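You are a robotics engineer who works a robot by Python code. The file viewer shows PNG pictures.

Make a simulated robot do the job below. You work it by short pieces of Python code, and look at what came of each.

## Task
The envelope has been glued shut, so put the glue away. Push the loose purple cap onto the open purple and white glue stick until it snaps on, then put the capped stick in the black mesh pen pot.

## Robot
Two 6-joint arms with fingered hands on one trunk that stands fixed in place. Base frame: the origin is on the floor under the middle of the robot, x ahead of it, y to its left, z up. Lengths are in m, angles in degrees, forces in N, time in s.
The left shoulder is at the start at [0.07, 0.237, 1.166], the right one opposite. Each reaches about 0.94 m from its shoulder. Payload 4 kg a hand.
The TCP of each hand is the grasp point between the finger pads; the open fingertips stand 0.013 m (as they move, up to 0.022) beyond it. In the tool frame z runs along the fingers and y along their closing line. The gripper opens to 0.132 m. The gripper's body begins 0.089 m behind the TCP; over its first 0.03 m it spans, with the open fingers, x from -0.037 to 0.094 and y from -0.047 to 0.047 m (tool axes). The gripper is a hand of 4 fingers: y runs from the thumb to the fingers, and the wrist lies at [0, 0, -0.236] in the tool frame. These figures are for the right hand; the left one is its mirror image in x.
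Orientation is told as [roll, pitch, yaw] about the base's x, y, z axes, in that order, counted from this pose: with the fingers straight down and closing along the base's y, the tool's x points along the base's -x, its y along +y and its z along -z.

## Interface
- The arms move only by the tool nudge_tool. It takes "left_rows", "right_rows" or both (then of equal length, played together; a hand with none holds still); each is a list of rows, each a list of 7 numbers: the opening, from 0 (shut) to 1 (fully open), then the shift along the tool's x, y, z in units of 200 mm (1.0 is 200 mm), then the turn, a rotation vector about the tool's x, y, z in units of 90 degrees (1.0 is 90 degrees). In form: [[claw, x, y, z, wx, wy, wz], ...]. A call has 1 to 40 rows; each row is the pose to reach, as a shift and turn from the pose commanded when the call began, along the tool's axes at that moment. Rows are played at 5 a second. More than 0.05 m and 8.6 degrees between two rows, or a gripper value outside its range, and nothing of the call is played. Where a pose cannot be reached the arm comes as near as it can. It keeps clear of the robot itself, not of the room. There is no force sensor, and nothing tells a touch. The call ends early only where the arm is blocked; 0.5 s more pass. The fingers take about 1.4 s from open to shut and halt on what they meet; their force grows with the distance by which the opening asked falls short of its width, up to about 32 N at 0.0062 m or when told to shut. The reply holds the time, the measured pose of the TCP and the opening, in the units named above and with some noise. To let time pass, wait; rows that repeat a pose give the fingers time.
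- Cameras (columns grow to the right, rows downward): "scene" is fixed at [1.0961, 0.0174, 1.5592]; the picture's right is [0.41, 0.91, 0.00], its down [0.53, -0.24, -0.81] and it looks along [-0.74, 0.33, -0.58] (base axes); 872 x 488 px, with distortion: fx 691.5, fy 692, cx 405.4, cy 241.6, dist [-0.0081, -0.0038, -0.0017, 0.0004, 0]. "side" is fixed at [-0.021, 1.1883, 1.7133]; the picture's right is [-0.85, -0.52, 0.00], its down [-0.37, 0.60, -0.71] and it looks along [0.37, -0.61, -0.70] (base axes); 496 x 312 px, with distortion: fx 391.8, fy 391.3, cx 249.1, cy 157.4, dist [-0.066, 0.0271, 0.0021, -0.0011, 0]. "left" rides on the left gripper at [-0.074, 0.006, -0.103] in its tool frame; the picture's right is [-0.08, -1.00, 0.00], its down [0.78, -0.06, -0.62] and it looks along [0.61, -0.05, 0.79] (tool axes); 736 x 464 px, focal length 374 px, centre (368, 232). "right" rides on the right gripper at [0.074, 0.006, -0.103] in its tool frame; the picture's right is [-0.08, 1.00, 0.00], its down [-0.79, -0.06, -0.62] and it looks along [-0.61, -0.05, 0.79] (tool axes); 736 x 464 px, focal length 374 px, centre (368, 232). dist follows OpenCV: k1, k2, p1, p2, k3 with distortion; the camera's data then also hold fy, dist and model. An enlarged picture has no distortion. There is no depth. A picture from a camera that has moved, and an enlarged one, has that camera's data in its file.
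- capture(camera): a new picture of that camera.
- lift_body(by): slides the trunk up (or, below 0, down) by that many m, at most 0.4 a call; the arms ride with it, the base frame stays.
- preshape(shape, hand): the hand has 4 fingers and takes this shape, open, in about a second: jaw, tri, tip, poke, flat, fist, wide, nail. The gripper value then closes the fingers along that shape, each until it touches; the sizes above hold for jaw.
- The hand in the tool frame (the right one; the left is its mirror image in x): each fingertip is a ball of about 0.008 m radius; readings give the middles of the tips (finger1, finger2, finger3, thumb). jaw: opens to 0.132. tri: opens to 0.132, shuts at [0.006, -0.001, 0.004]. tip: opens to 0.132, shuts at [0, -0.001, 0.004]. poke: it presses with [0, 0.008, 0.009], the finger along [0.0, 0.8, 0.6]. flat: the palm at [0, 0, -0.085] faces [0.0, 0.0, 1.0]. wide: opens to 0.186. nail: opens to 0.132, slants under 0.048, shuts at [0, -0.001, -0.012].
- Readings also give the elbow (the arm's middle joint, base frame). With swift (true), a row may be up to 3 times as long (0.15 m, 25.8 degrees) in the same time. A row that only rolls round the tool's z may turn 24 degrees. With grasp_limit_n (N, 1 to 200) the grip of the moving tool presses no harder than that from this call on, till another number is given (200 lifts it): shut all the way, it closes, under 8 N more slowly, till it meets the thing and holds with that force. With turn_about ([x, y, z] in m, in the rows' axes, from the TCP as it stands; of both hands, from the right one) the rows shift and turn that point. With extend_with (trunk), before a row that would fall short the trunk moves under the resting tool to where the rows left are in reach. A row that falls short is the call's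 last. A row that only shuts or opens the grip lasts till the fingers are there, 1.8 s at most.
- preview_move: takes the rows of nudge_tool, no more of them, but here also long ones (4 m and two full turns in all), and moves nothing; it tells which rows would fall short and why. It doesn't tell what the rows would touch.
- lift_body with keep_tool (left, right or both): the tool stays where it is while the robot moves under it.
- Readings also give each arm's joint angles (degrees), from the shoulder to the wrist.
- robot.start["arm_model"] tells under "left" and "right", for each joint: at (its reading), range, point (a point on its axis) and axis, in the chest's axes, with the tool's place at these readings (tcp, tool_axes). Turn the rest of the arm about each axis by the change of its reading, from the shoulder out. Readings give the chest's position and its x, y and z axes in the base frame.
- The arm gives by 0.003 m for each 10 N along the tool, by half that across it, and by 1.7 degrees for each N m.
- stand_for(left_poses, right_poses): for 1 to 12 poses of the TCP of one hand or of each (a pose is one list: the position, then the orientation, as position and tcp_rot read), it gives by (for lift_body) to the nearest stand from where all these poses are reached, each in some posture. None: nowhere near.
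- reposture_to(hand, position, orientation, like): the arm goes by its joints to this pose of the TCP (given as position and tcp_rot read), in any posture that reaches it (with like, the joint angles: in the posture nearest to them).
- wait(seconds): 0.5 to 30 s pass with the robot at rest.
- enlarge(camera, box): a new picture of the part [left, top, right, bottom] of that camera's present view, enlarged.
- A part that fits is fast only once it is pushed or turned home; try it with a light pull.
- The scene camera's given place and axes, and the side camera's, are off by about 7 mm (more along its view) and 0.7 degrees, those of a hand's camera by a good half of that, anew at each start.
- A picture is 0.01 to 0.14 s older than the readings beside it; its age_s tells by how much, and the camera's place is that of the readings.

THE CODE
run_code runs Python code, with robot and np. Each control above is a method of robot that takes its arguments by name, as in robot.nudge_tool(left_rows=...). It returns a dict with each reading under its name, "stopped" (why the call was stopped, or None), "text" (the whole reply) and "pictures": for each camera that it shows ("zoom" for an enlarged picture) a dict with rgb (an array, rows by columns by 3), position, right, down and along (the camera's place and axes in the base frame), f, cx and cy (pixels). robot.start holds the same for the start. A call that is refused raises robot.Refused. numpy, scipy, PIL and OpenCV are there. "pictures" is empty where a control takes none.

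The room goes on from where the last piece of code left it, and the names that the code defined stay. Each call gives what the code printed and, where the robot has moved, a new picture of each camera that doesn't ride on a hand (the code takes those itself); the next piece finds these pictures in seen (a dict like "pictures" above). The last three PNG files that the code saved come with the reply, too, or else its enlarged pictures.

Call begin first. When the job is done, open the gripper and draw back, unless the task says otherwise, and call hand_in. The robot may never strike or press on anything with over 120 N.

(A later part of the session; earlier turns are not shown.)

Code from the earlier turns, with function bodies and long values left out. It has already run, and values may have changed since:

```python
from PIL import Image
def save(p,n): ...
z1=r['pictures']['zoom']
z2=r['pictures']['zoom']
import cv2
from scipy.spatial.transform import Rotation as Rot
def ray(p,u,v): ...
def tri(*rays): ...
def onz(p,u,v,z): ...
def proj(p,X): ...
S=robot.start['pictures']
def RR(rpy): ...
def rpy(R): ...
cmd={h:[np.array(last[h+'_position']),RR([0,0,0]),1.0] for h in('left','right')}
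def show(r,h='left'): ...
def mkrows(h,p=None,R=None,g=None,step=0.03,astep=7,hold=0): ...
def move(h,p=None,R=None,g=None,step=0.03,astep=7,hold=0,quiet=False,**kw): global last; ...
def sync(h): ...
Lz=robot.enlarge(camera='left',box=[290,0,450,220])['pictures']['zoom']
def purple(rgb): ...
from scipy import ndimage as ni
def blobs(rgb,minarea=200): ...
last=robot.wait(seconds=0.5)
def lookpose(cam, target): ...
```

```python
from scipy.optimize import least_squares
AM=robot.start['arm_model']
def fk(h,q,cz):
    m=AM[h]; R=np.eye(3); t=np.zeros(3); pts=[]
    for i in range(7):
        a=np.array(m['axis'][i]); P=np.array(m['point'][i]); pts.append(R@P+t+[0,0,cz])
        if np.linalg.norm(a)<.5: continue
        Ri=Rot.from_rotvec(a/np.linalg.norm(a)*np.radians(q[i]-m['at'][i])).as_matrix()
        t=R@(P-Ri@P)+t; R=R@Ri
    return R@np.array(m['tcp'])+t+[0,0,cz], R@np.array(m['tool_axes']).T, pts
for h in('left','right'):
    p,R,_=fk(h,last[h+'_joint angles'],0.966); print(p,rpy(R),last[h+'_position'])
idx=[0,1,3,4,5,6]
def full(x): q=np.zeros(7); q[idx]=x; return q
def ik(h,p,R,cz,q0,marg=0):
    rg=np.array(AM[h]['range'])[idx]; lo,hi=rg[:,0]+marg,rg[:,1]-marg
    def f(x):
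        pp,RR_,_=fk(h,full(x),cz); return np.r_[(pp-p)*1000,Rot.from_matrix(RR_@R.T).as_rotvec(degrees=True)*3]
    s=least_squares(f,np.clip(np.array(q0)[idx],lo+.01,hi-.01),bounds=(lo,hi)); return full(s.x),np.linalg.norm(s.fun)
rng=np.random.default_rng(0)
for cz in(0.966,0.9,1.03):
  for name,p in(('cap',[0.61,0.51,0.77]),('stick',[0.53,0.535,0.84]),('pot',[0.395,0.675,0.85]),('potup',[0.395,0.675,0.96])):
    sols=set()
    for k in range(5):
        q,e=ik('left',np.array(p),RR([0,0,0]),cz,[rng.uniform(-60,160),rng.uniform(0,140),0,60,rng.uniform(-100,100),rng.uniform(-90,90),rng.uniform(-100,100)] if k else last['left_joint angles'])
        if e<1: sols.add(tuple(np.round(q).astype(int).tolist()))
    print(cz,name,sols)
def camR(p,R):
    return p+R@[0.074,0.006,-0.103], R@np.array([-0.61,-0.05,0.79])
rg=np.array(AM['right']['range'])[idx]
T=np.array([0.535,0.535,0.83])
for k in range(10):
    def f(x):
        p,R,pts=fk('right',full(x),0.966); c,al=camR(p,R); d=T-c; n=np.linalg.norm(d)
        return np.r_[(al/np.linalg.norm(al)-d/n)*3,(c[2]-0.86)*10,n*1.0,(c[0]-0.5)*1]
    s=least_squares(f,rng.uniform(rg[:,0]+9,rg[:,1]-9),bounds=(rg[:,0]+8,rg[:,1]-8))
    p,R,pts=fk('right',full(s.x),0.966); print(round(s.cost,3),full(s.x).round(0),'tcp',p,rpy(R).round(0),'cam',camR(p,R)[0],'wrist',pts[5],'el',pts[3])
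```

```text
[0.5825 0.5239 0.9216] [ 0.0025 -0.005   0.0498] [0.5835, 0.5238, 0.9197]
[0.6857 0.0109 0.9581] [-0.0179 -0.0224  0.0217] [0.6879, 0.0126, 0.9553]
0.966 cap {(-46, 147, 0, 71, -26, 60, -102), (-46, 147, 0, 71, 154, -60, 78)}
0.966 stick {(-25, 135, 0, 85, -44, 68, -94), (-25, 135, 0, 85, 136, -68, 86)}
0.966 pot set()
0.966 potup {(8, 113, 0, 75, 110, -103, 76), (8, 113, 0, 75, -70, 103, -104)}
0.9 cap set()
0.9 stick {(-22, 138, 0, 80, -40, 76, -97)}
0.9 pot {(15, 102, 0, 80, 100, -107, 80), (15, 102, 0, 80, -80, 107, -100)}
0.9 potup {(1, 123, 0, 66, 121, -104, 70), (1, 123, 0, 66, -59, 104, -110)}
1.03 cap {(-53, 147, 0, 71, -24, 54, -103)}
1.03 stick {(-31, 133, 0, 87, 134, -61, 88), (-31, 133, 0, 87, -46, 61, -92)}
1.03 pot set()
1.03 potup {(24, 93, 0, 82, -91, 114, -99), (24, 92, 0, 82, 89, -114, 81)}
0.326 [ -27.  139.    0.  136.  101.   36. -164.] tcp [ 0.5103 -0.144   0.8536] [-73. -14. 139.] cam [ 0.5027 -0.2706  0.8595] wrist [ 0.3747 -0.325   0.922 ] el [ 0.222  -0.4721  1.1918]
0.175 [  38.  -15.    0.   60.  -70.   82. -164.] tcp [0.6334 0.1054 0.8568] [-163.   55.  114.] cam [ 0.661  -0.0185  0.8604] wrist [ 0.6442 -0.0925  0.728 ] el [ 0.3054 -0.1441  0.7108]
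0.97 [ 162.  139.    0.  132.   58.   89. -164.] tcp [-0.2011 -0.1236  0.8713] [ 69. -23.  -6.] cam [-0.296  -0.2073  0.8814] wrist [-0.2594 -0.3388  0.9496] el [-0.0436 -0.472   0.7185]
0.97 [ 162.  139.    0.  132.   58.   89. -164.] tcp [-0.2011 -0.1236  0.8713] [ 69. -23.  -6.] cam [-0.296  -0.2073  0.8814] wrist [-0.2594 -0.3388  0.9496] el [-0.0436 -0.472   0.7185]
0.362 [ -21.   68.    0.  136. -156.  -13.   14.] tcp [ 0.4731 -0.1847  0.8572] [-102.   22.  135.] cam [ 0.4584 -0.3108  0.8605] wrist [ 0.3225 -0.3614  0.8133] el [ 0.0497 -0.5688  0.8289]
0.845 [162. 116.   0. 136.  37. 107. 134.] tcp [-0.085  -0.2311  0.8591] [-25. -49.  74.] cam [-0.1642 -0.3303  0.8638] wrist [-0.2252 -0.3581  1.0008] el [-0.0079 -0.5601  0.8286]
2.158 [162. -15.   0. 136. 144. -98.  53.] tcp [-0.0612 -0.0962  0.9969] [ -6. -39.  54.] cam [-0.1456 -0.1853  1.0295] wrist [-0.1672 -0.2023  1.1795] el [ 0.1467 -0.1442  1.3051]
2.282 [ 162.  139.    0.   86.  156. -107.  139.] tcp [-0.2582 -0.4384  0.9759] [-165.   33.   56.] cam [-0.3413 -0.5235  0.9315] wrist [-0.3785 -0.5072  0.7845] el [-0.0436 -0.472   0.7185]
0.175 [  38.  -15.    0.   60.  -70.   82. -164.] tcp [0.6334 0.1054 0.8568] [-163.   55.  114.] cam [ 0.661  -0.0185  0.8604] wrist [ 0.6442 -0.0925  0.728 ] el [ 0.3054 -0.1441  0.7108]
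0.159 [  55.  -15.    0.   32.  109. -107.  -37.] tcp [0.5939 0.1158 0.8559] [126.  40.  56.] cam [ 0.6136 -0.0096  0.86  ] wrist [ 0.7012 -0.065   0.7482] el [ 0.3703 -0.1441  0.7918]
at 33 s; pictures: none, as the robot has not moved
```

```python
for uv in[(280,100),(342,82),(300,55)]: print('chair',onz(S['side'],*uv,0.46))
for uv in[(206,86),(165,78)]: print('corner',onz(S['side'],*uv,0.757))
q0=np.array(last['right_joint angles'])
for w in(0.0,0.003,0.006):
    def f(x):
        p,R,pts=fk('right',full(x),0.966); c,al=camR(p,R); d=T-c; n=np.linalg.norm(d)
        rt=R@np.array([-0.08,1,0]); dn=R@np.array([-0.79,-0.06,-0.62])
        return np.r_[(d/n)@rt*3,max(0,abs((d/n)@dn)-0.3)*5,max(0,0.8-(d/n)@al)*5,(c[2]-0.88)*5,n*1.0,(c[0]-0.53)*1,max(0,30-x[2])*0.1,w*(x-q0[idx])]
    s=least_squares(f,np.clip(q0[idx],rg[:,0]+9,rg[:,1]-9),bounds=(rg[:,0]+6,rg[:,1]-6))
    p,R,pts=fk('right',full(s.x),0.966); print(round(s.cost,3),full(s.x).round(0),'tcp',p,rpy(R).round(0),'cam',camR(p,R)[0],'wrist',pts[5],'el',pts[3])
for cz in(0.966,1.03,1.1):
 for o in([0,-15,0],[0,-25,0],[0,20,180],[0,30,180],[0,0,-45],[0,-15,-45]):
  out=[]
  for name,p in(('cap',[0.612,0.508,0.77]),('stick',[0.533,0.534,0.84])):
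    q,e=ik('left',np.array(p),RR(o),cz,[-30,135,0,80,-40,70,-95 if o[2]!=180 else 85])
    out.append((q.round().astype(int).tolist(),round(e,1)))
  print(cz,o,out)
```

```text
chair [ 0.7277 -0.3482  0.46  ]
chair [ 0.5088 -0.687   0.46  ]
chair [ 0.8447 -0.8297  0.46  ]
corner [0.867  0.0926 0.757 ]
corner [1.058  0.1359 0.757 ]
0.125 [  62.  -17.    0.   30.   89. -100.  -56.] tcp [0.6169 0.171  0.8476] [97. 29. 29.] cam [0.6072 0.0481 0.878 ] wrist [ 0.7181 -0.0411  0.8232] el [ 0.3876 -0.1321  0.8345]
0.164 [  68.  -17.    0.   30.   81. -104.  -82.] tcp [0.6174 0.1667 0.8653] [86.  1. 28.] cam [0.6004 0.0417 0.8802] wrist [ 0.7285 -0.041   0.8832] el [ 0.3983 -0.1321  0.8643]
0.268 [  71.  -17.    0.   30.   77. -105.  -90.] tcp [0.621  0.1633 0.8785] [80. -9. 30.] cam [0.6051 0.0378 0.8903] wrist [ 0.7322 -0.041   0.9202] el [ 0.4036 -0.1321  0.8831]
0.966 [0, -15, 0] [([-36, 139, 0, 86, -39, 42, -94], np.float64(0.0)), ([-11, 121, 0, 97, -62, 60, -83], np.float64(0.0))]
0.966 [0, -25, 0] [([-30, 131, 0, 95, -55, 32, -83], np.float64(0.0)), ([5, 101, 0, 105, -85, 68, -75], np.float64(0.0))]
0.966 [0, 20, 180] [([-33, 135, 0, 91, -46, 36, 91], np.float64(0.0)), ([-5, 113, 0, 101, -72, 61, 101], np.float64(0.0))]
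0.966 [0, 30, 180] [([-27, 126, 0, 99, -66, 28, 105], np.float64(0.0)), ([13, 90, 0, 106, -94, 76, 107], np.float64(8.8))]
0.966 [0, 0, -45] [([-46, 147, 0, 71, -25, 60, -147], np.float64(1.1)), ([-26, 135, 0, 84, -43, 68, -139], np.float64(0.0))]
0.966 [0, -15, -45] [([-41, 138, 0, 76, -20, 53, -155], np.float64(0.0)), ([-17, 123, 0, 87, -44, 65, -142], np.float64(0.0))]
1.03 [0, -15, 0] [([-44, 139, 0, 86, -38, 34, -94], np.float64(0.0)), ([-17, 117, 0, 99, -68, 54, -80], np.float64(0.0))]
1.03 [0, -25, 0] [([-39, 132, 0, 95, -56, 24, -82], np.float64(0.0)), ([4, 90, 0, 106, -96, 70, -73], np.float64(2.8))]
1.03 [0, 20, 180] [([-41, 135, 0, 91, -46, 29, 91], np.float64(0.0)), ([-10, 108, 0, 103, -80, 57, 105], np.float64(0.0))]
1.03 [0, 30, 180] [([-37, 127, 0, 98, -70, 20, 109], np.float64(0.0)), ([3, 90, 0, 106, -98, 68, 108], np.float64(14.4))]
1.03 [0, 0, -45] [([-53, 147, 0, 71, -24, 54, -148], np.float64(0.6)), ([-32, 133, 0, 87, -45, 61, -138], np.float64(0.0))]
1.03 [0, -15, -45] [([-49, 138, 0, 76, -16, 46, -158], np.float64(0.0)), ([-23, 120, 0, 89, -47, 58, -142], np.float64(0.0))]
1.1 [0, -15, 0] [([-54, 140, 0, 84, -32, 26, -99], np.float64(0.0)), ([-27, 117, 0, 99, -71, 45, -78], np.float64(0.0))]
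1.1 [0, -25, 0] [([-50, 134, 0, 92, -51, 14, -84], np.float64(0.0)), ([-7, 90, 0, 106, -99, 60, -72], np.float64(1.6))]
1.1 [0, 20, 180] [([-52, 137, 0, 88, -39, 20, 86], np.float64(0.0)), ([-21, 108, 0, 103, -83, 46, 107], np.float64(0.0))]
1.1 [0, 30, 180] [([-49, 131, 0, 95, -74, 9, 115], np.float64(0.0)), ([-8, 90, 0, 106, -102, 57, 110], np.float64(12.6))]
1.1 [0, 0, -45] [([-61, 147, 0, 70, -20, 46, -151], np.float64(4.4)), ([-40, 133, 0, 87, -45, 52, -138], np.float64(0.0))]
1.1 [0, -15, -45] [([-58, 140, 0, 73, -8, 40, -165], np.float64(0.0)), ([-32, 120, 0, 89, -45, 48, -144], np.float64(0.0))]
at 33 s; pictures: none, as the robot has not moved
```

```python
qg=np.array([66,-17,0,30,83,-103,-75.])
pg,Rg,_=fk('right',qg,0.966); print(pg,rpy(Rg))
mind=9
for s in np.linspace(0,1,11):
    p,R,pts=fk('right',q0+(qg-q0)*s,0.966); print(p,round((0.968-p[0]-p[1])/1.414,3),pts[5])
r=robot.reposture_to(hand='right',position=pg.tolist(),orientation=rpy(Rg).tolist(),like=qg.tolist()); last=r; print(r['text'])
sync('right')
r=move('left',p=[0.60,0.515,0.90],R=RR([0,-10,0]),hold=2)
for i in range(8):
    r=robot.wait(seconds=0.6); print(r['left_position'],r['left_tcp_rot'],r['chest position'],r['right_position'])
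Rp=robot.capture(camera='right')['pictures']['right'];save(Rp,'r')
L2=robot.capture(camera='left')['pictures']['left'];save(L2,'l')
```

```text
[0.6164 0.1681 0.8589] [88.3246  8.2907 27.4258]
[0.6857 0.0109 0.9581] 0.192 [0.6856 0.011  1.1944]
[0.6825 0.0387 0.9303] 0.175 [0.6983 0.0067 1.1639]
[0.6769 0.0653 0.9071] 0.16 [0.7093 0.0021 1.1325]
[0.6696 0.0901 0.8886] 0.147 [ 0.7184 -0.0027  1.1004]
[0.6612 0.1124 0.8746] 0.137 [ 0.7255 -0.0077  1.0677]
[0.6524 0.1316 0.8647] 0.13 [ 0.7307 -0.0128  1.0344]
[0.6436 0.1474 0.8585] 0.125 [ 0.7339 -0.0182  1.0009]
[0.6353 0.1592 0.8555] 0.123 [ 0.7351 -0.0237  0.9671]
[0.6279 0.1667 0.8551] 0.123 [ 0.7342 -0.0294  0.9332]
[0.6216 0.1697 0.8564] 0.125 [ 0.7312 -0.0352  0.8994]
[0.6164 0.1681 0.8589] 0.13 [ 0.7261 -0.0411  0.8658]
time: 35.8
left_position: [0.5828, 0.5235, 0.9199]
left_tcp_rot: [-0.1, 0.0, 0.2]
left_grip_width: 0.0664
left_shape: tip
left_fingertips: [[-0.0235, 0.1017, -0.0111], [-0.0005, 0.0407, 0.0056], [0.0232, 0.1026, -0.0135], [0.0001, -0.0434, 0.0043]]
left_joint angles: [-32.0, 146.3, 0.0, 67.4, -28.8, 77.4, -102.5]
left_elbow: [0.2547, 0.4345, 1.2028]
right_position: [0.6168, 0.1687, 0.8567]
right_tcp_rot: [88.1, 8.5, 27.7]
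right_grip_width: 0.1319
right_shape: jaw
right_fingertips: [[0.0235, 0.0745, 0.0056], [-0.0001, 0.0745, 0.0049], [-0.0228, 0.0738, 0.0047], [0.0001, -0.0752, 0.0047]]
right_joint angles: [66.3, -17.0, 0.0, 29.2, 82.8, -103.2, -75.5]
right_elbow: [0.3972, -0.1322, 0.86]
trunk travel left (down, up): [-0.448, 0.492]
chest position: [0.0003, 0.0006, 0.968]
chest axes: [[1.0, -0.0003, -0.0005], [0.0003, 1.0, -0.0002], [0.0005, 0.0002, 1.0]]
t 37.5 stop None left [0.6017, 0.5145, 0.899] [0.0, -9.7, 0.0] w 0.0664 chest z 0.968
[0.6005, 0.5151, 0.9004] [0.0, -9.7, 0.1] [0.0001, 0.0005, 0.968] [0.6155, 0.1693, 0.8579]
[0.602, 0.5145, 0.901] [-0.1, -9.8, 0.0] [0.0003, 0.0006, 0.968] [0.6166, 0.1692, 0.8585]
[0.602, 0.5144, 0.901] [0.0, -9.8, 0.0] [0.0003, 0.0005, 0.968] [0.6167, 0.169, 0.8586]
[0.6011, 0.5126, 0.9] [0.0, -9.8, -0.1] [0.0001, -0.001, 0.9678] [0.6153, 0.167, 0.8583]
[0.6011, 0.5152, 0.9002] [-0.1, -9.8, 0.1] [0.0006, -0.0012, 0.9678] [0.6158, 0.1677, 0.8594]
[0.6021, 0.5154, 0.9] [0.0, -9.7, 0.1] [0.0009, 0.0008, 0.9671] [0.6158, 0.1677, 0.859]
[0.6021, 0.5153, 0.9001] [0.0, -9.7, 0.1] [0.0008, 0.0008, 0.9671] [0.6158, 0.1675, 0.8591]
[0.6021, 0.5153, 0.9] [0.0, -9.7, 0.1] [0.0008, 0.0008, 0.9671] [0.6158, 0.1675, 0.8591]
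at 42 s; pictures: scene, side, r.png, l.png
```

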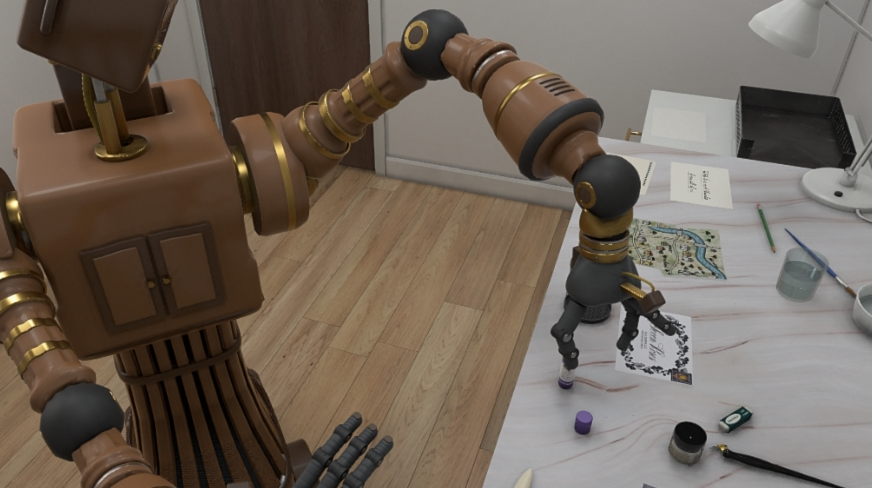

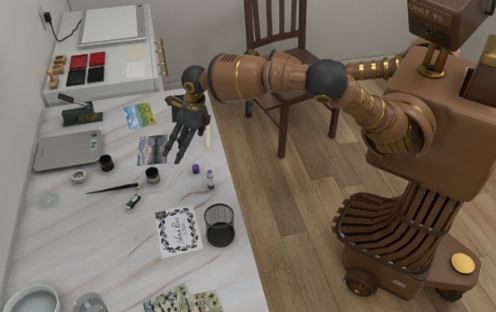

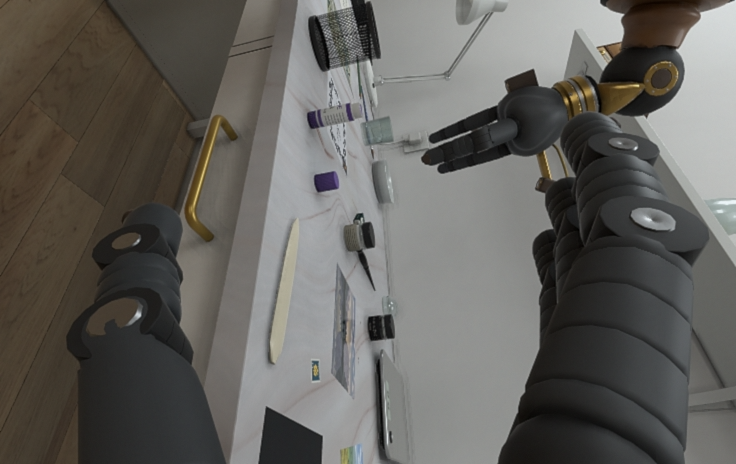

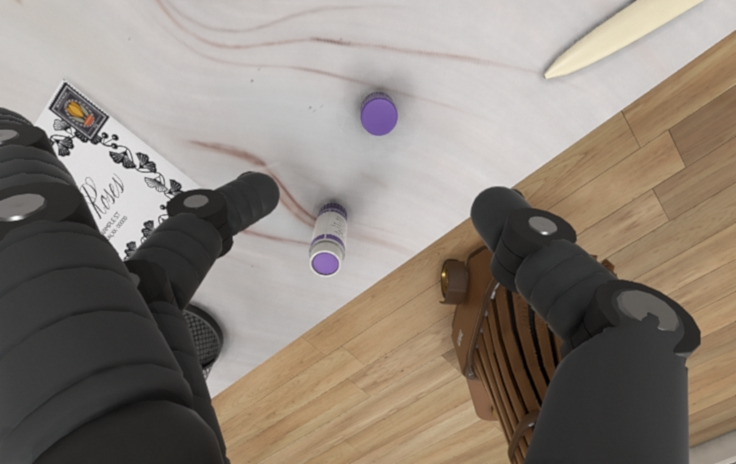

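```python
def upright(p):
    # right camera picture turned so that up is up
    q=dict(p); H,W=p['rgb'].shape[:2]
    q['rgb']=np.ascontiguousarray(np.rot90(p['rgb'],1))
    q['right']=np.array(p['down']); q['down']=-np.array(p['right']); q['cx']=p['cy']; q['cy']=W-1-p['cx']
    return q
def zoom(cam,X,half):
    p=robot.capture(camera=cam)['pictures'][cam]; u,v=proj(p,X); H,W=p['rgb'].shape[:2]
    hw,hh=half,half*H/W
    u=np.clip(u,hw,W-hw); v=np.clip(v,hh,H-hh)
    z=robot.enlarge(camera=cam,box=[int(round(u-hw)),int(round(v-hh)),int(round(u+hw)),int(round(v+hh))])['pictures']['zoom']
    return upright(z) if cam=='right' else z
def big(p,n,s=1.0,crop=None):
    im=Image.fromarray(p['rgb'])
    if crop: im=im.crop(crop)
    im.resize((int(im.width*s),int(im.height*s)),Image.LANCZOS).save(n+'.png')
Ra=zoom('right',[0.533,0.534,0.795],61); big(Ra,'ra')
Rb=zoom('right',[0.612,0.508,0.77],61); big(Rb,'rb')
La=zoom('left',[0.56,0.525,0.80],170); big(La,'la')
for p in(Ra,Rb,La): print({a:b for a,b in p.items() if a!='rgb'},p['rgb'].shape)
```

```text
{'position': array([0.5996, 0.0433, 0.8797]), 'right': array([ 0.9696, -0.1901, -0.1538]), 'down': array([-0.1804, -0.1314, -0.9747]), 'along': array([ 0.1651,  0.9729, -0.1617]), 'f': 2256.0, 'cx': 909.9, 'cy': 228.39999999999998, 'age_s': 0.051} (736, 464, 3)
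{'position': array([0.5996, 0.0433, 0.8797]), 'right': array([ 0.9696, -0.1901, -0.1538]), 'down': array([-0.1804, -0.1314, -0.9747]), 'along': array([ 0.1651,  0.9729, -0.1617]), 'f': 2256.0, 'cx': 518.2, 'cy': 156.10000000000002, 'age_s': 0.051} (736, 464, 3)
{'position': array([0.6557, 0.5195, 1.0141]), 'right': array([ 0.0768, -0.997 ,  0.0135]), 'down': array([-0.878 , -0.0613,  0.4747]), 'along': array([-0.4724, -0.0484, -0.8801]), 'f': 810.4, 'cx': 422.1, 'cy': 294.8, 'age_s': 0.023} (464, 736, 3)
at 42 s; pictures: ra.png, rb.png, la.png
```

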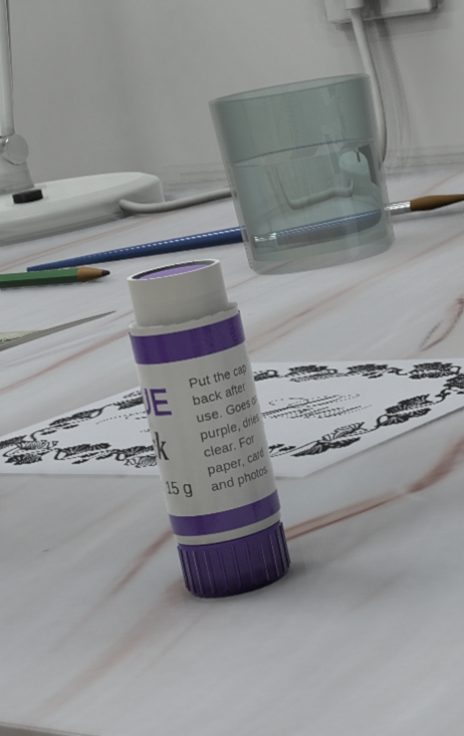

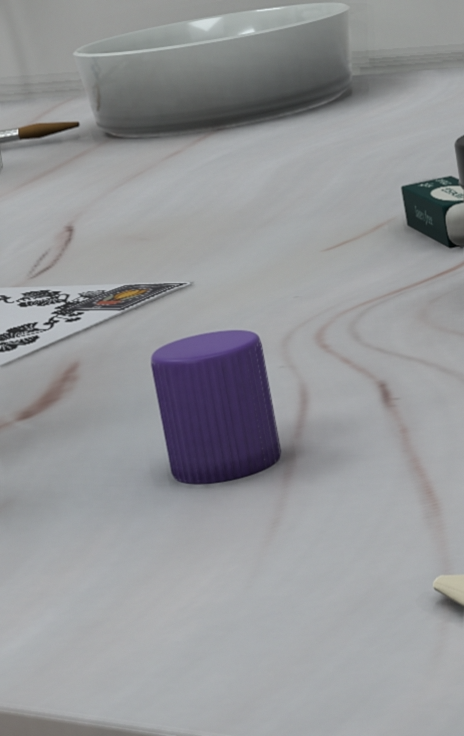

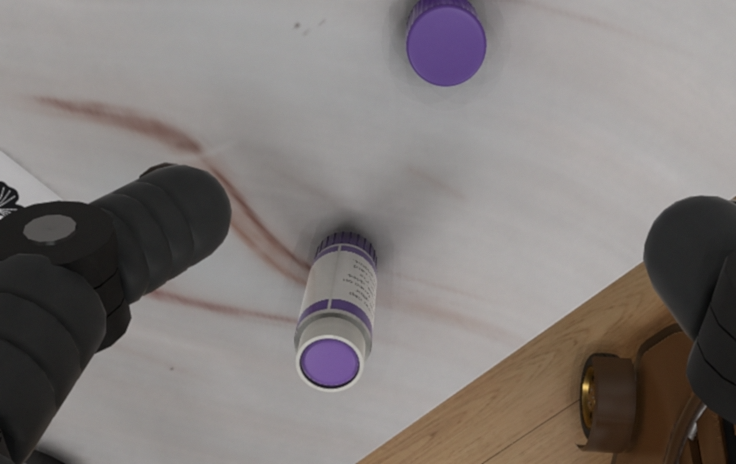

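```python
print('stick top',tri(ray(La,330.5,362.5),ray(Ra,174,269.5)))
print('cap top',tri(ray(La,446,46),ray(Rb,205.5,346.5)))
def level(p,X,mm=0.12,W=600,H=600):
    # virtual upright camera centred on X, mm per pixel at X
    o=np.array(p['position']); al=np.array(X)-o; D=np.linalg.norm(al); al/=D
    rt=np.cross(al,[0,0,1.]); rt/=np.linalg.norm(rt); dn=np.cross(al,rt); f=D/(mm/1000)
    uu,vv=np.meshgrid(np.arange(W)-W/2,np.arange(H)-H/2)
    d=al+uu[...,None]/f*rt+vv[...,None]/f*dn
    z=d@p['along']; mu=p['cx']+p['f']*(d@p['right'])/z; mv=p['cy']+p['f']*(d@p['down'])/z
    return dict(rgb=cv2.remap(p['rgb'],mu.astype('f4'),mv.astype('f4'),cv2.INTER_CUBIC),position=o,right=rt,down=dn,along=al,f=f,cx=W/2,cy=H/2)
r=move('left',p=[0.612,0.509,0.815],g=0.36,hold=3)
print(r['left_fingertips'])
Lb=robot.capture(camera='left')['pictures']['left'];save(Lb,'l')
Rc=level(zoom('right',[0.612,0.508,0.79],61),[0.612,0.508,0.79],0.2,500,600); save(Rc,'rc')
Sc=zoom('scene',[0.599,0.519,0.80],73); save(Sc,'sc')
print(blobs(Lb['rgb']))
```

```text
stick top (array([0.5265, 0.5333, 0.8182]), [0.0002, 0.0002])
cap top (array([0.6079, 0.5058, 0.7753]), [0.0011, 0.0011])
t 44.4 stop None left [0.6144, 0.5081, 0.8156] [0.0, -9.8, -0.1] w 0.0468 chest z 0.9671
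[[-0.0229, 0.1009, -0.0101], [-0.0002, 0.031, 0.0052], [0.0224, 0.1024, -0.0121], [0.0001, -0.0333, 0.0039]]
[(2060, np.float64(367.22), np.float64(183.81)), (693, np.float64(290.8), np.float64(394.6))]
at 44 s; pictures: scene, side, l.png, rc.png, sc.png
```

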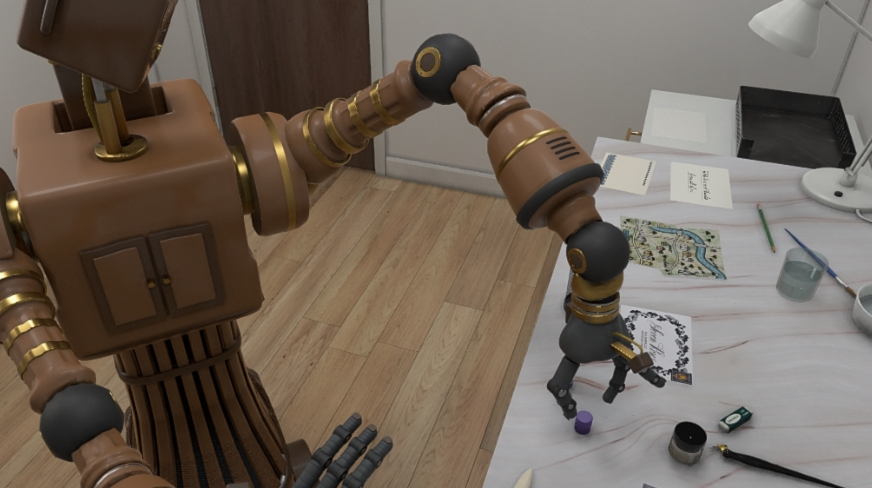

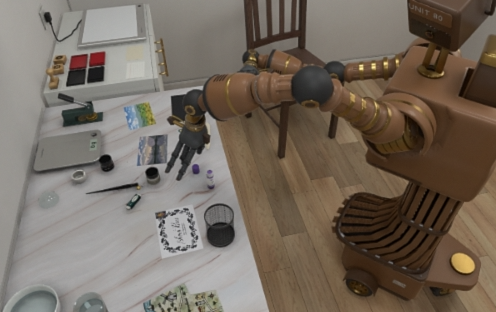

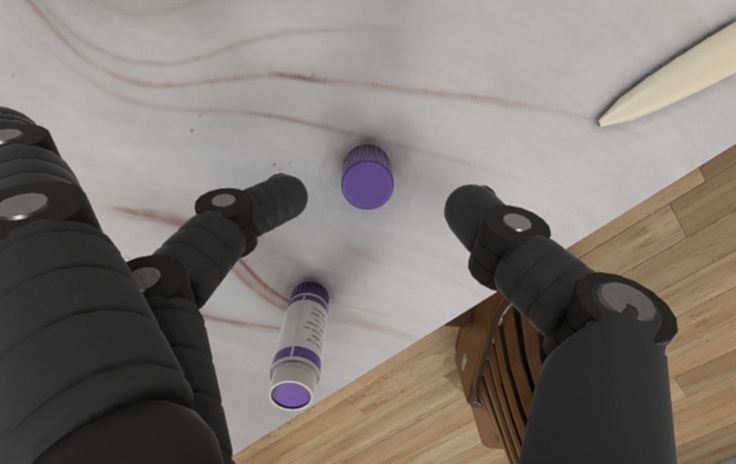

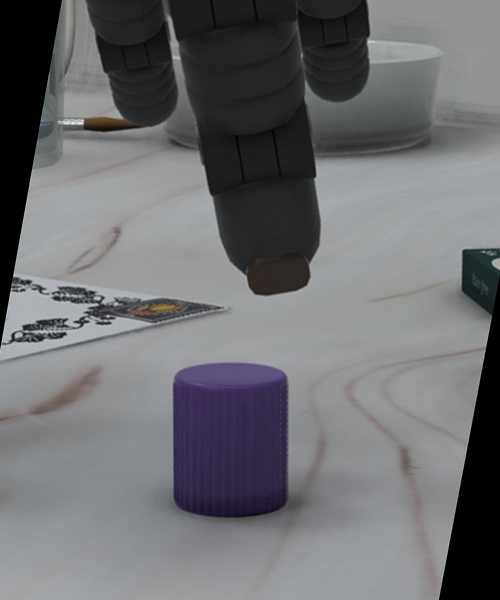

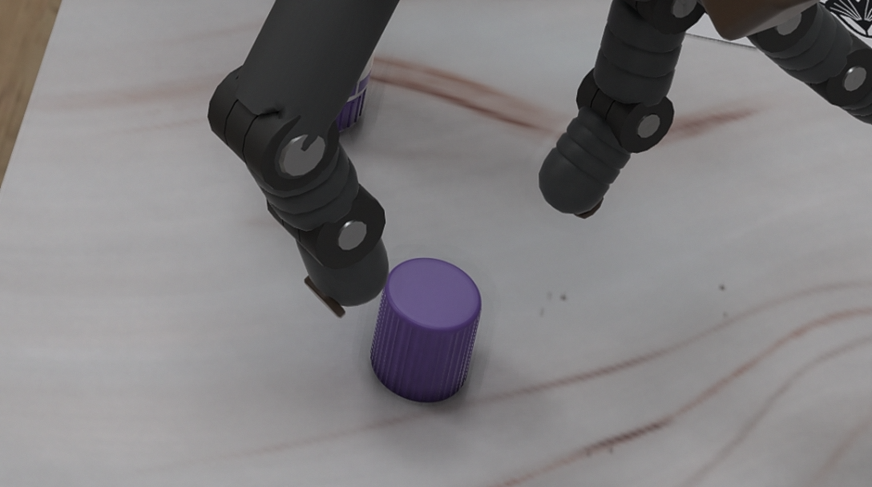

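```python
def tips(r,h='left'):
    R=RR(r[h+'_tcp_rot']); return [np.array(r[h+'_position'])+R@np.array(t) for t in r[h+'_fingertips']]
tp=tips(last); print(tp[1],tp[3]); print(proj(Lb,tp[1]),proj(Lb,tp[3]))
print('cap L only',tri(ray(La,446,46),ray(Lb,367.5,185),ray(Lz,429,91)))
print('cap',tri(ray(Lb,367.5,185),ray(Rc,231,376)))
print('stick L only',tri(ray(La,330.5,362.5),ray(Lb,291,394.5),ray(Lz,313.5,410)))
r=move('left',p=[0.6065,0.5065,0.790],hold=3)
Lc=zoom('left',last['left_position'],150); 
im=Lc['rgb'].copy()
for t in tips(last)[1::2]:
    u,v=proj(Lc,t); rad=Lc['f']*0.008/((t-Lc['position'])@Lc['along']); cv2.circle(im,(int(u),int(v)),int(rad),(255,0,0),1)
Image.fromarray(im).save('l.png')
Rc=level(zoom('right',[0.612,0.508,0.78],61),[0.608,0.506,0.78],0.15,500,600); save(Rc,'rc')
print(tips(last)[1::2],[proj(Rc,t) for t in tips(last)[1::2]])
```

```text
[0.6155 0.5391 0.8105] [0.6149 0.4748 0.8117]
[273.9145 204.291 ] [459.2751 219.1471]
cap L only (array([0.6095, 0.5058, 0.7707]), [0.0014, 0.0002, 0.0014])
cap (array([0.6094, 0.5062, 0.7743]), [0.0014, 0.0014])
stick L only (array([0.5279, 0.5336, 0.8176]), [0.0014, 0.0004, 0.0012])
t 46.4 stop None left [0.6099, 0.5046, 0.7904] [0.0, -9.8, 0.0] w 0.0468 chest z 0.9671
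[array([0.611 , 0.5356, 0.7853]), array([0.6105, 0.4713, 0.7865])] [array([266.0717, 228.3522]), array([271.3805, 306.054 ])]
at 46 s; pictures: scene, side, l.png, rc.png
```

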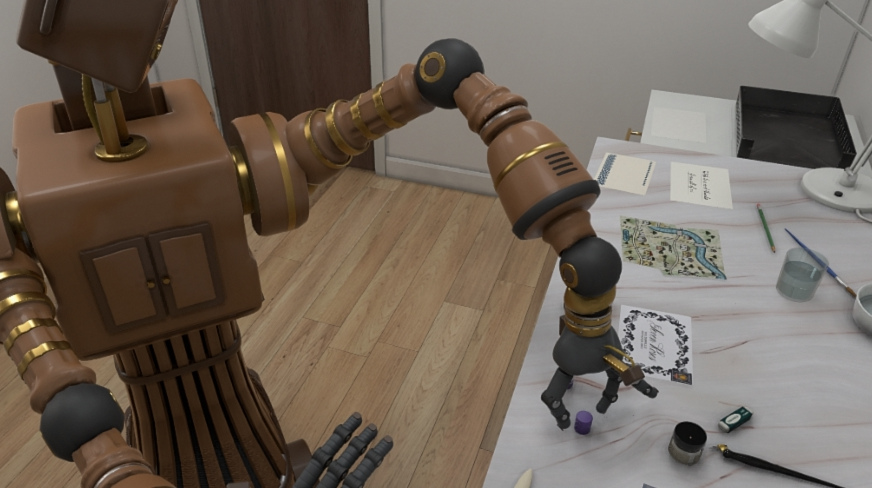

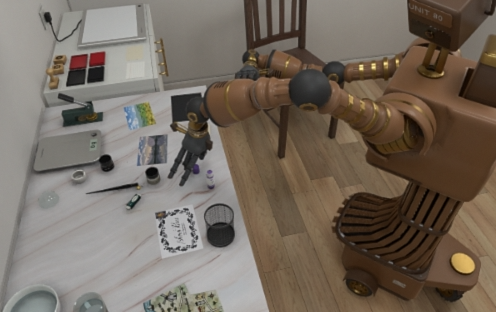

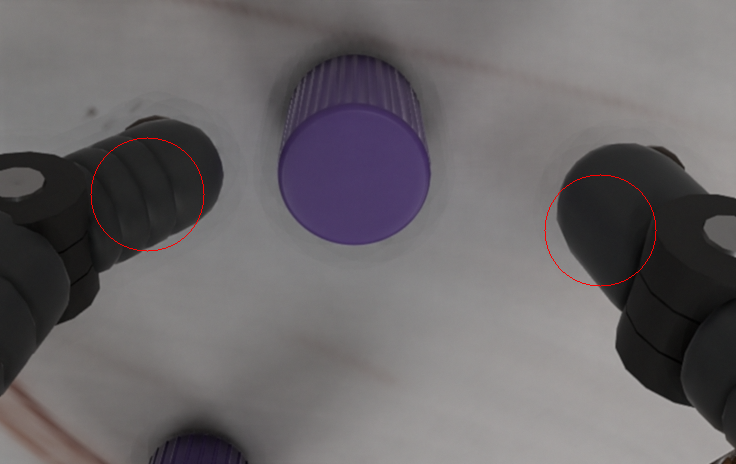

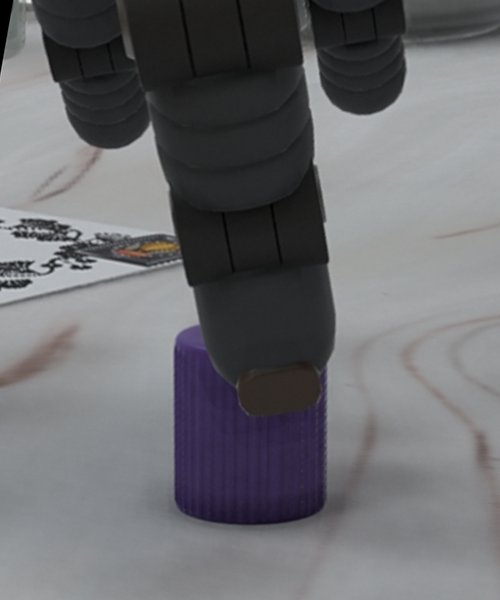

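```python
def rel(d,h='left',**kw): return move(h,p=cmd[h][0]+np.array(d),**kw)
r=rel([-0.0025,0.005,0],hold=1,g=0.30)
r=rel([0,0,-0.017],step=0.006,hold=3)
def look(X,mm=0.15,lh=150):
    global Lc,Rc
    Lc=zoom('left',last['left_position'],lh); save(Lc,'l')
    Rc=level(zoom('right',X,61),X,mm,500,600); save(Rc,'rc')
look([0.608,0.506,0.775])
print(tips(last)[1::2],[proj(Rc,t) for t in tips(last)[1::2]])
```

```text
!! 0.004318564576337775 time: 47.2
left_position: [0.6066, 0.5082, 0.789]
left_tcp_rot: [0.0, -9.8, 0.0]
left_grip_width: 0.0305
left_shape: tip
left_fingertips: [[-0.0224, 0.097, -0.0076], [0.0001, 0.0179, 0.0033], [0.0233, 0.1001, -0.0097], [-0.0002, -0.0227, 0.0014]]
left_joint angles: [-36.6, 141.3, 0.0, 82.2, -34.3, 49.9, -96.3]
left_elbow: [0.2604, 0.4636, 1.1734]
right_position: [0.6158, 0.1692, 0.8575]
right_tcp_rot: [88.1, 8.4, 27.6]
right_grip_width: 0.1319
right_shape: jaw
right_fingertips: [[0.0235, 0.0745, 0.0056], [-0.0001, 0.0745, 0.0049], [-0.0228, 0.0738, 0.0047], [0.0001, -0.0752, 0.0047]]
right_joint angles: [66.1, -17.0, 0.0, 29.7, 82.8, -103.2, -75.1]
right_elbow: [0.3948, -0.1303, 0.8563]
left joints allow a turn about the tool's z of: [70.0, -260.0]
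trunk travel left (down, up): [-0.448, 0.492]
chest position: [0.0009, 0.0007, 0.9671]
chest axes: [[1.0, -0.0003, -0.0005], [0.0003, 1.0, -0.0001], [0.0005, 0.0001, 1.0]]
t 47.2 stop None left [0.6066, 0.5082, 0.789] [0.0, -9.8, 0.0] w 0.0305 chest z 0.9671
t 49.6 stop None left [0.6035, 0.5116, 0.7731] [0.0, -9.8, 0.1] w 0.039 chest z 0.9671
[array([0.6039, 0.5394, 0.7683]), array([0.6047, 0.4825, 0.769 ])] [array([220.6074, 295.0626]), array([229.6187, 376.8814])]
at 50 s; pictures: scene, side, l.png, rc.png
```

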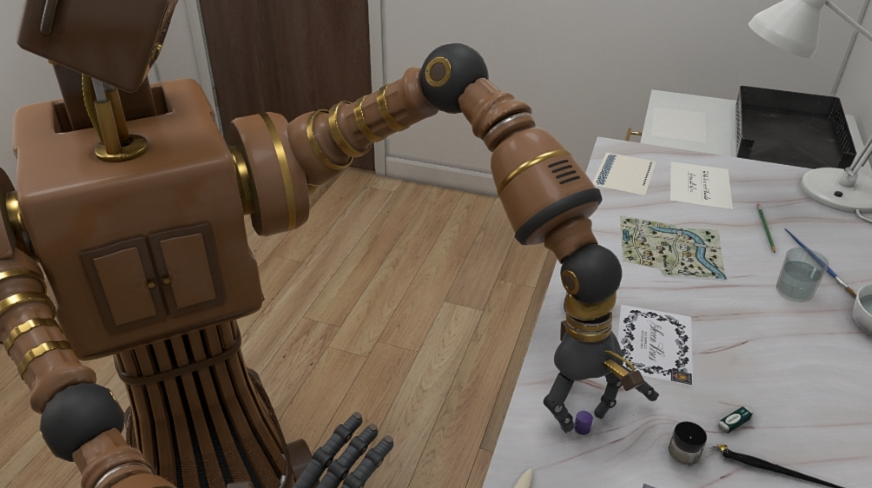

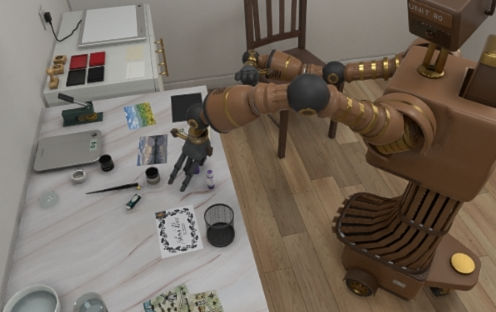

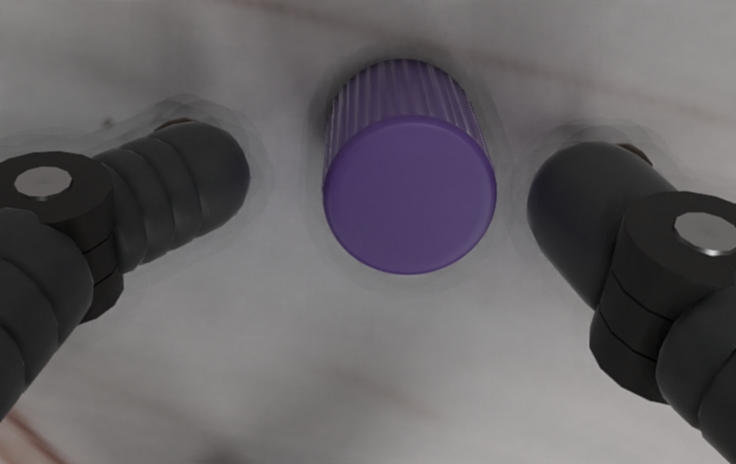

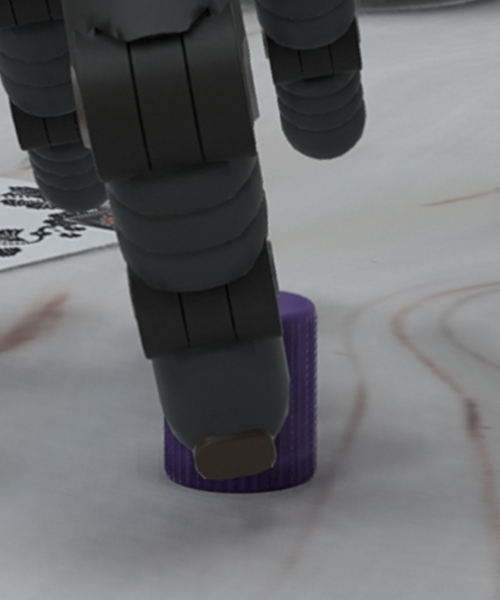

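```python
def settle(n=4,dt=0.5,pr=True):
    global last
    ps=[]
    for i in range(n):
        last=robot.wait(seconds=dt); ps.append(last['left_position'])
        if pr: print('  ',last['time'],last['left_position'],last['left_tcp_rot'],last['left_grip_width'])
    return np.mean(ps,0)
r=rel([0.0025,-0.0026,0.0005],hold=1); print(cmd['left'][0]); settle(6)
look([0.608,0.506,0.775])
```

```text
t 50.0 stop None left [0.6071, 0.5088, 0.7737] [-0.1, -9.7, 0.0] w 0.039 chest z 0.9671
[0.6065 0.5089 0.7735]
   50.5 [0.6074, 0.5077, 0.775] [0.0, -9.9, -0.2] 0.039
   51.0 [0.6074, 0.5095, 0.7743] [0.0, -9.9, 0.2] 0.039
   51.5 [0.6074, 0.5098, 0.7741] [0.1, -9.7, 0.0] 0.039
   52.0 [0.6075, 0.5098, 0.7741] [0.1, -9.7, 0.0] 0.039
   52.6 [0.6074, 0.5097, 0.7741] [0.1, -9.7, 0.0] 0.039
   53.1 [0.6074, 0.5097, 0.7741] [0.1, -9.7, 0.0] 0.039
at 53 s; pictures: scene, side, l.png, rc.png
```

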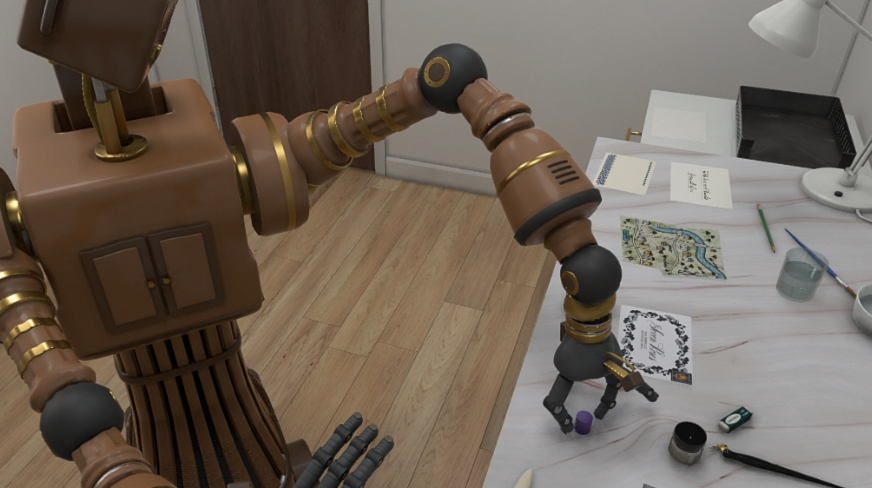

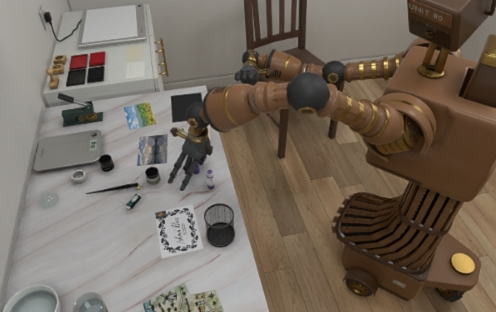

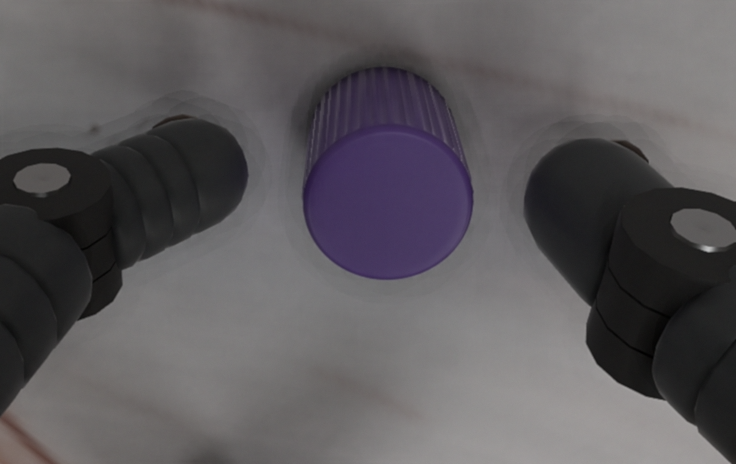

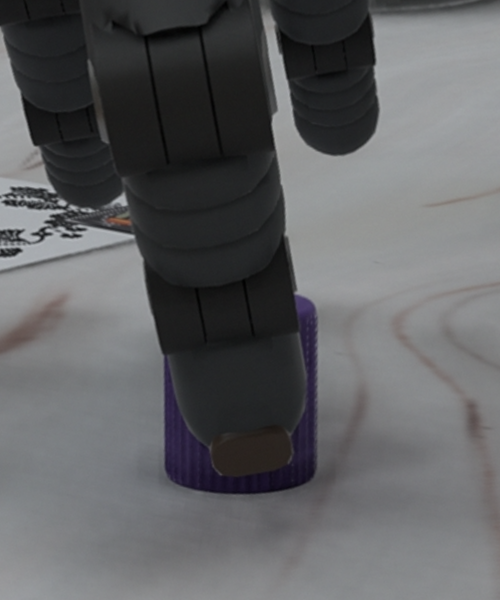

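```python
r=move('left',g=0.0,hold=2,grasp_limit_n=5); settle(2); print(last['left_fingertips'])
r=move('left',g=0.0,hold=2,grasp_limit_n=18); settle(2); print(last['left_fingertips'])
look([0.608,0.506,0.775])
```

```text
t 55.2 stop None left [0.6075, 0.5093, 0.774] [0.1, -9.7, -0.1] w 0.0191 chest z 0.9667
   55.7 [0.6074, 0.5086, 0.7735] [0.0, -9.7, -0.1] 0.0194
   56.2 [0.6067, 0.5077, 0.7745] [-0.1, -9.7, 0.1] 0.0194
[[-0.0232, 0.0847, 0.0006], [-0.0002, 0.0181, 0.0056], [0.0221, 0.0909, -0.0028], [0.0, -0.0182, 0.0042]]
t 57.2 stop None left [0.6064, 0.5097, 0.7742] [-0.1, -9.7, 0.1] w 0.0184 chest z 0.9667
   57.7 [0.6064, 0.5096, 0.7744] [-0.1, -9.7, 0.1] 0.0177
   58.2 [0.6068, 0.5094, 0.7743] [-0.1, -9.7, 0.0] 0.0177
[[-0.0232, 0.0786, 0.0037], [0.0001, 0.0178, 0.0051], [0.0229, 0.0817, 0.0016], [-0.0006, -0.0174, 0.0039]]
at 58 s; pictures: scene, side, l.png, rc.png
```

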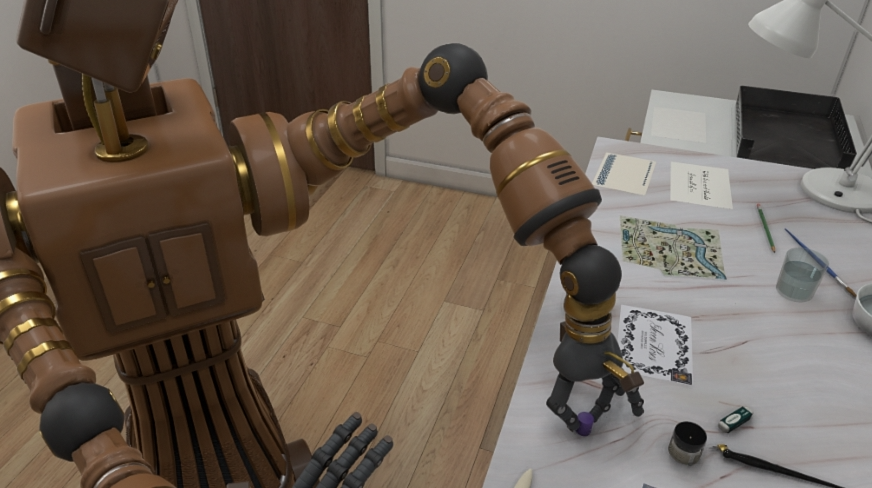

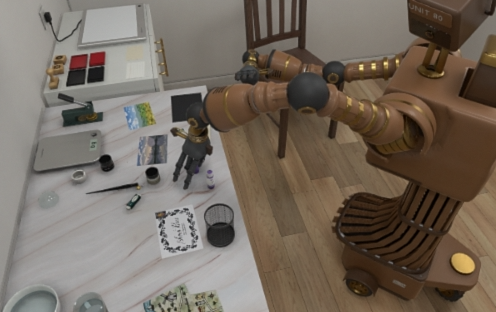

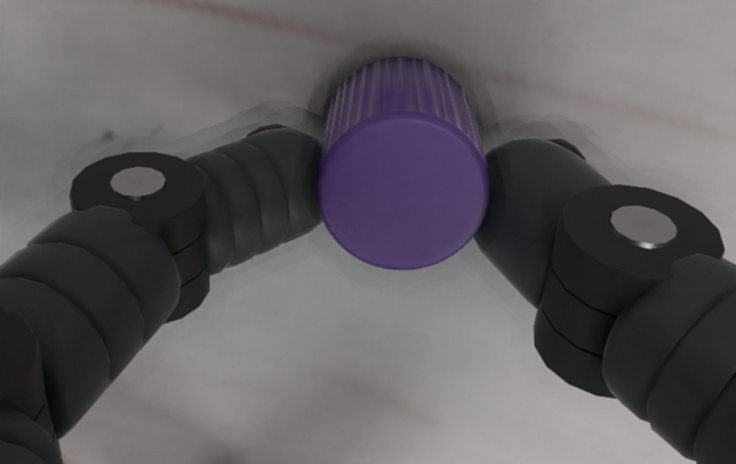

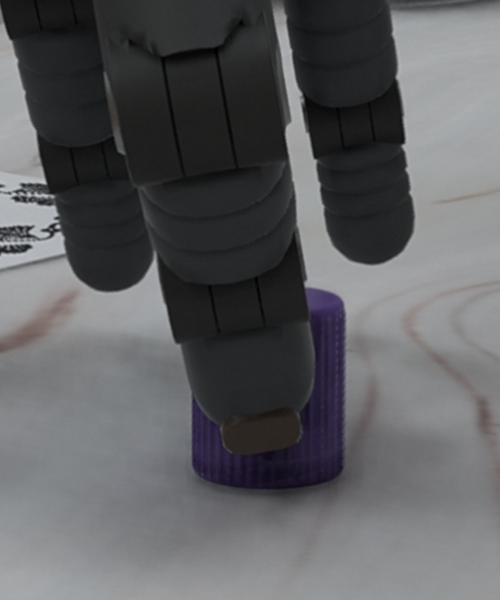

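```python
def lz(): return robot.enlarge(camera='left',box=[230,110,530,299])['pictures']['zoom']
for i in range(5):
    z=lz(); print(blobs(z['rgb'])[:1],last['left_grip_width']); last=robot.wait(seconds=1)
save(z,'l')
Sc=zoom('scene',[0.599,0.519,0.785],73); save(Sc,'sc')
Sd=zoom('side',[0.599,0.519,0.785],42); save(Sd,'sd')
```

```text
[(21226, np.float64(358.62), np.float64(226.8))] 0.0177
[(21570, np.float64(359.02), np.float64(225.6))] 0.0178
[(21292, np.float64(359.04), np.float64(226.21))] 0.0178
[(21175, np.float64(359.12), np.float64(226.23))] 0.0178
[(21133, np.float64(358.95), np.float64(226.09))] 0.0178
at 63 s; pictures: scene, side, l.png, sc.png, sd.png
```

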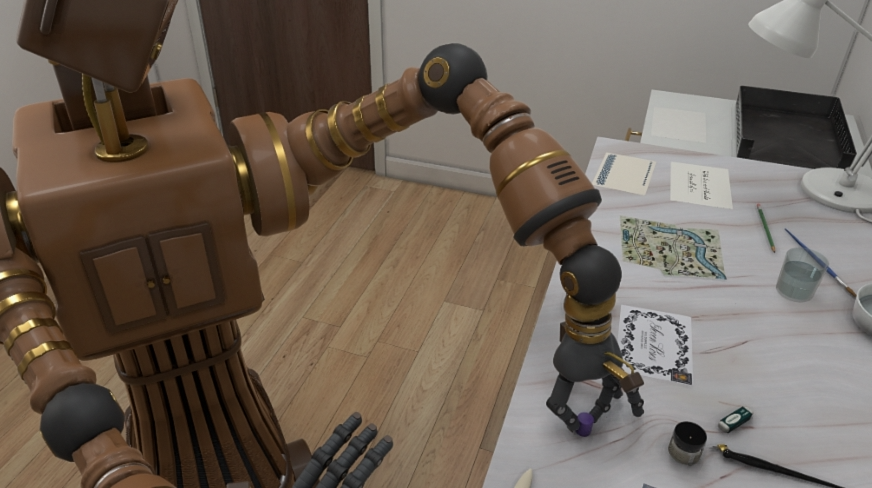

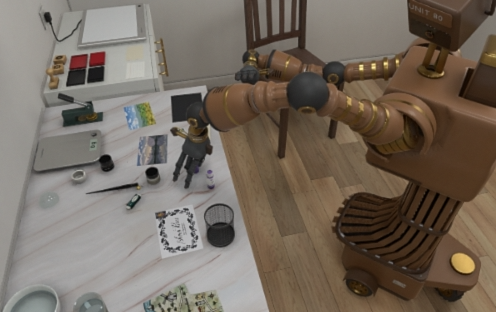

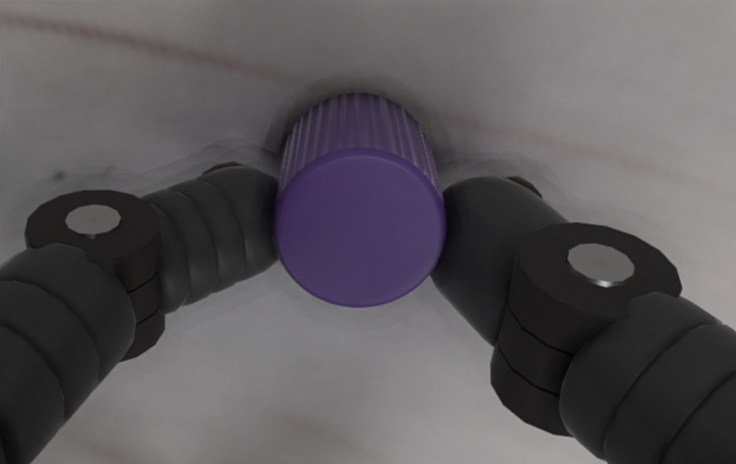

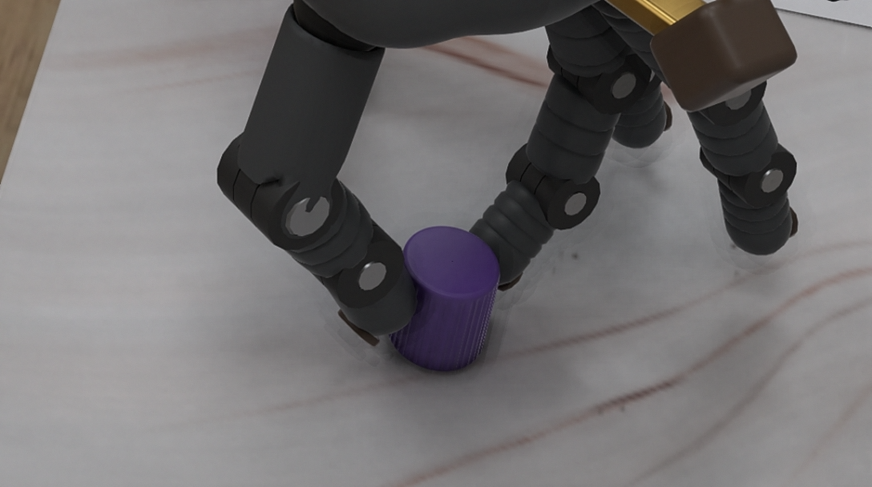

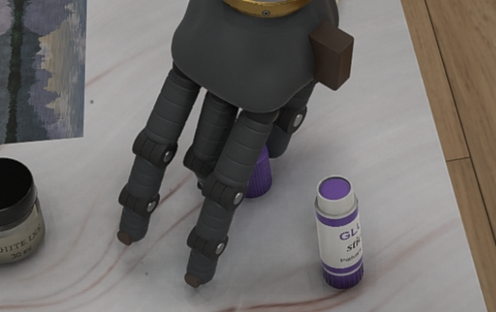

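```python
r=rel([0,0,0.02],step=0.007); print(blobs(lz()['rgb'])[:1])
r=rel([0,0,0.065],step=0.02)
r=move('left',p=[0.5235,0.537,0.855],step=0.015,hold=2); settle(4)
z=lz(); print(blobs(z['rgb'])[:2]); save(z,'l')
XS=np.array([0.5265,0.5333,0.822])
Rc=level(zoom('right',XS,61),XS,0.12,500,700); save(Rc,'rc')
Sc=zoom('scene',[0.5185,0.5458,0.83],73); save(Sc,'sc')
```

```text
t 64.3 stop None left [0.6067, 0.5063, 0.7942] [-0.1, -9.8, 0.0] w 0.0178 chest z 0.9667
[(23887, np.float64(358.7), np.float64(214.8))]
t 66.0 stop None left [0.6072, 0.5085, 0.8588] [0.0, -9.7, 0.0] w 0.0178 chest z 0.9667
t 67.9 stop None left [0.5239, 0.5359, 0.8565] [0.0, -9.9, -0.1] w 0.0178 chest z 0.9667
   68.4 [0.5239, 0.5359, 0.8565] [0.0, -9.9, 0.0] 0.0178
   68.9 [0.524, 0.5358, 0.8565] [0.0, -9.8, 0.0] 0.0178
   69.4 [0.524, 0.5358, 0.8565] [0.0, -9.8, 0.0] 0.0178
   70.0 [0.524, 0.5358, 0.8565] [0.0, -9.9, 0.0] 0.0178
[(21574, np.float64(359.19), np.float64(224.42))]
at 70 s; pictures: scene, side, l.png, rc.png, sc.png
```

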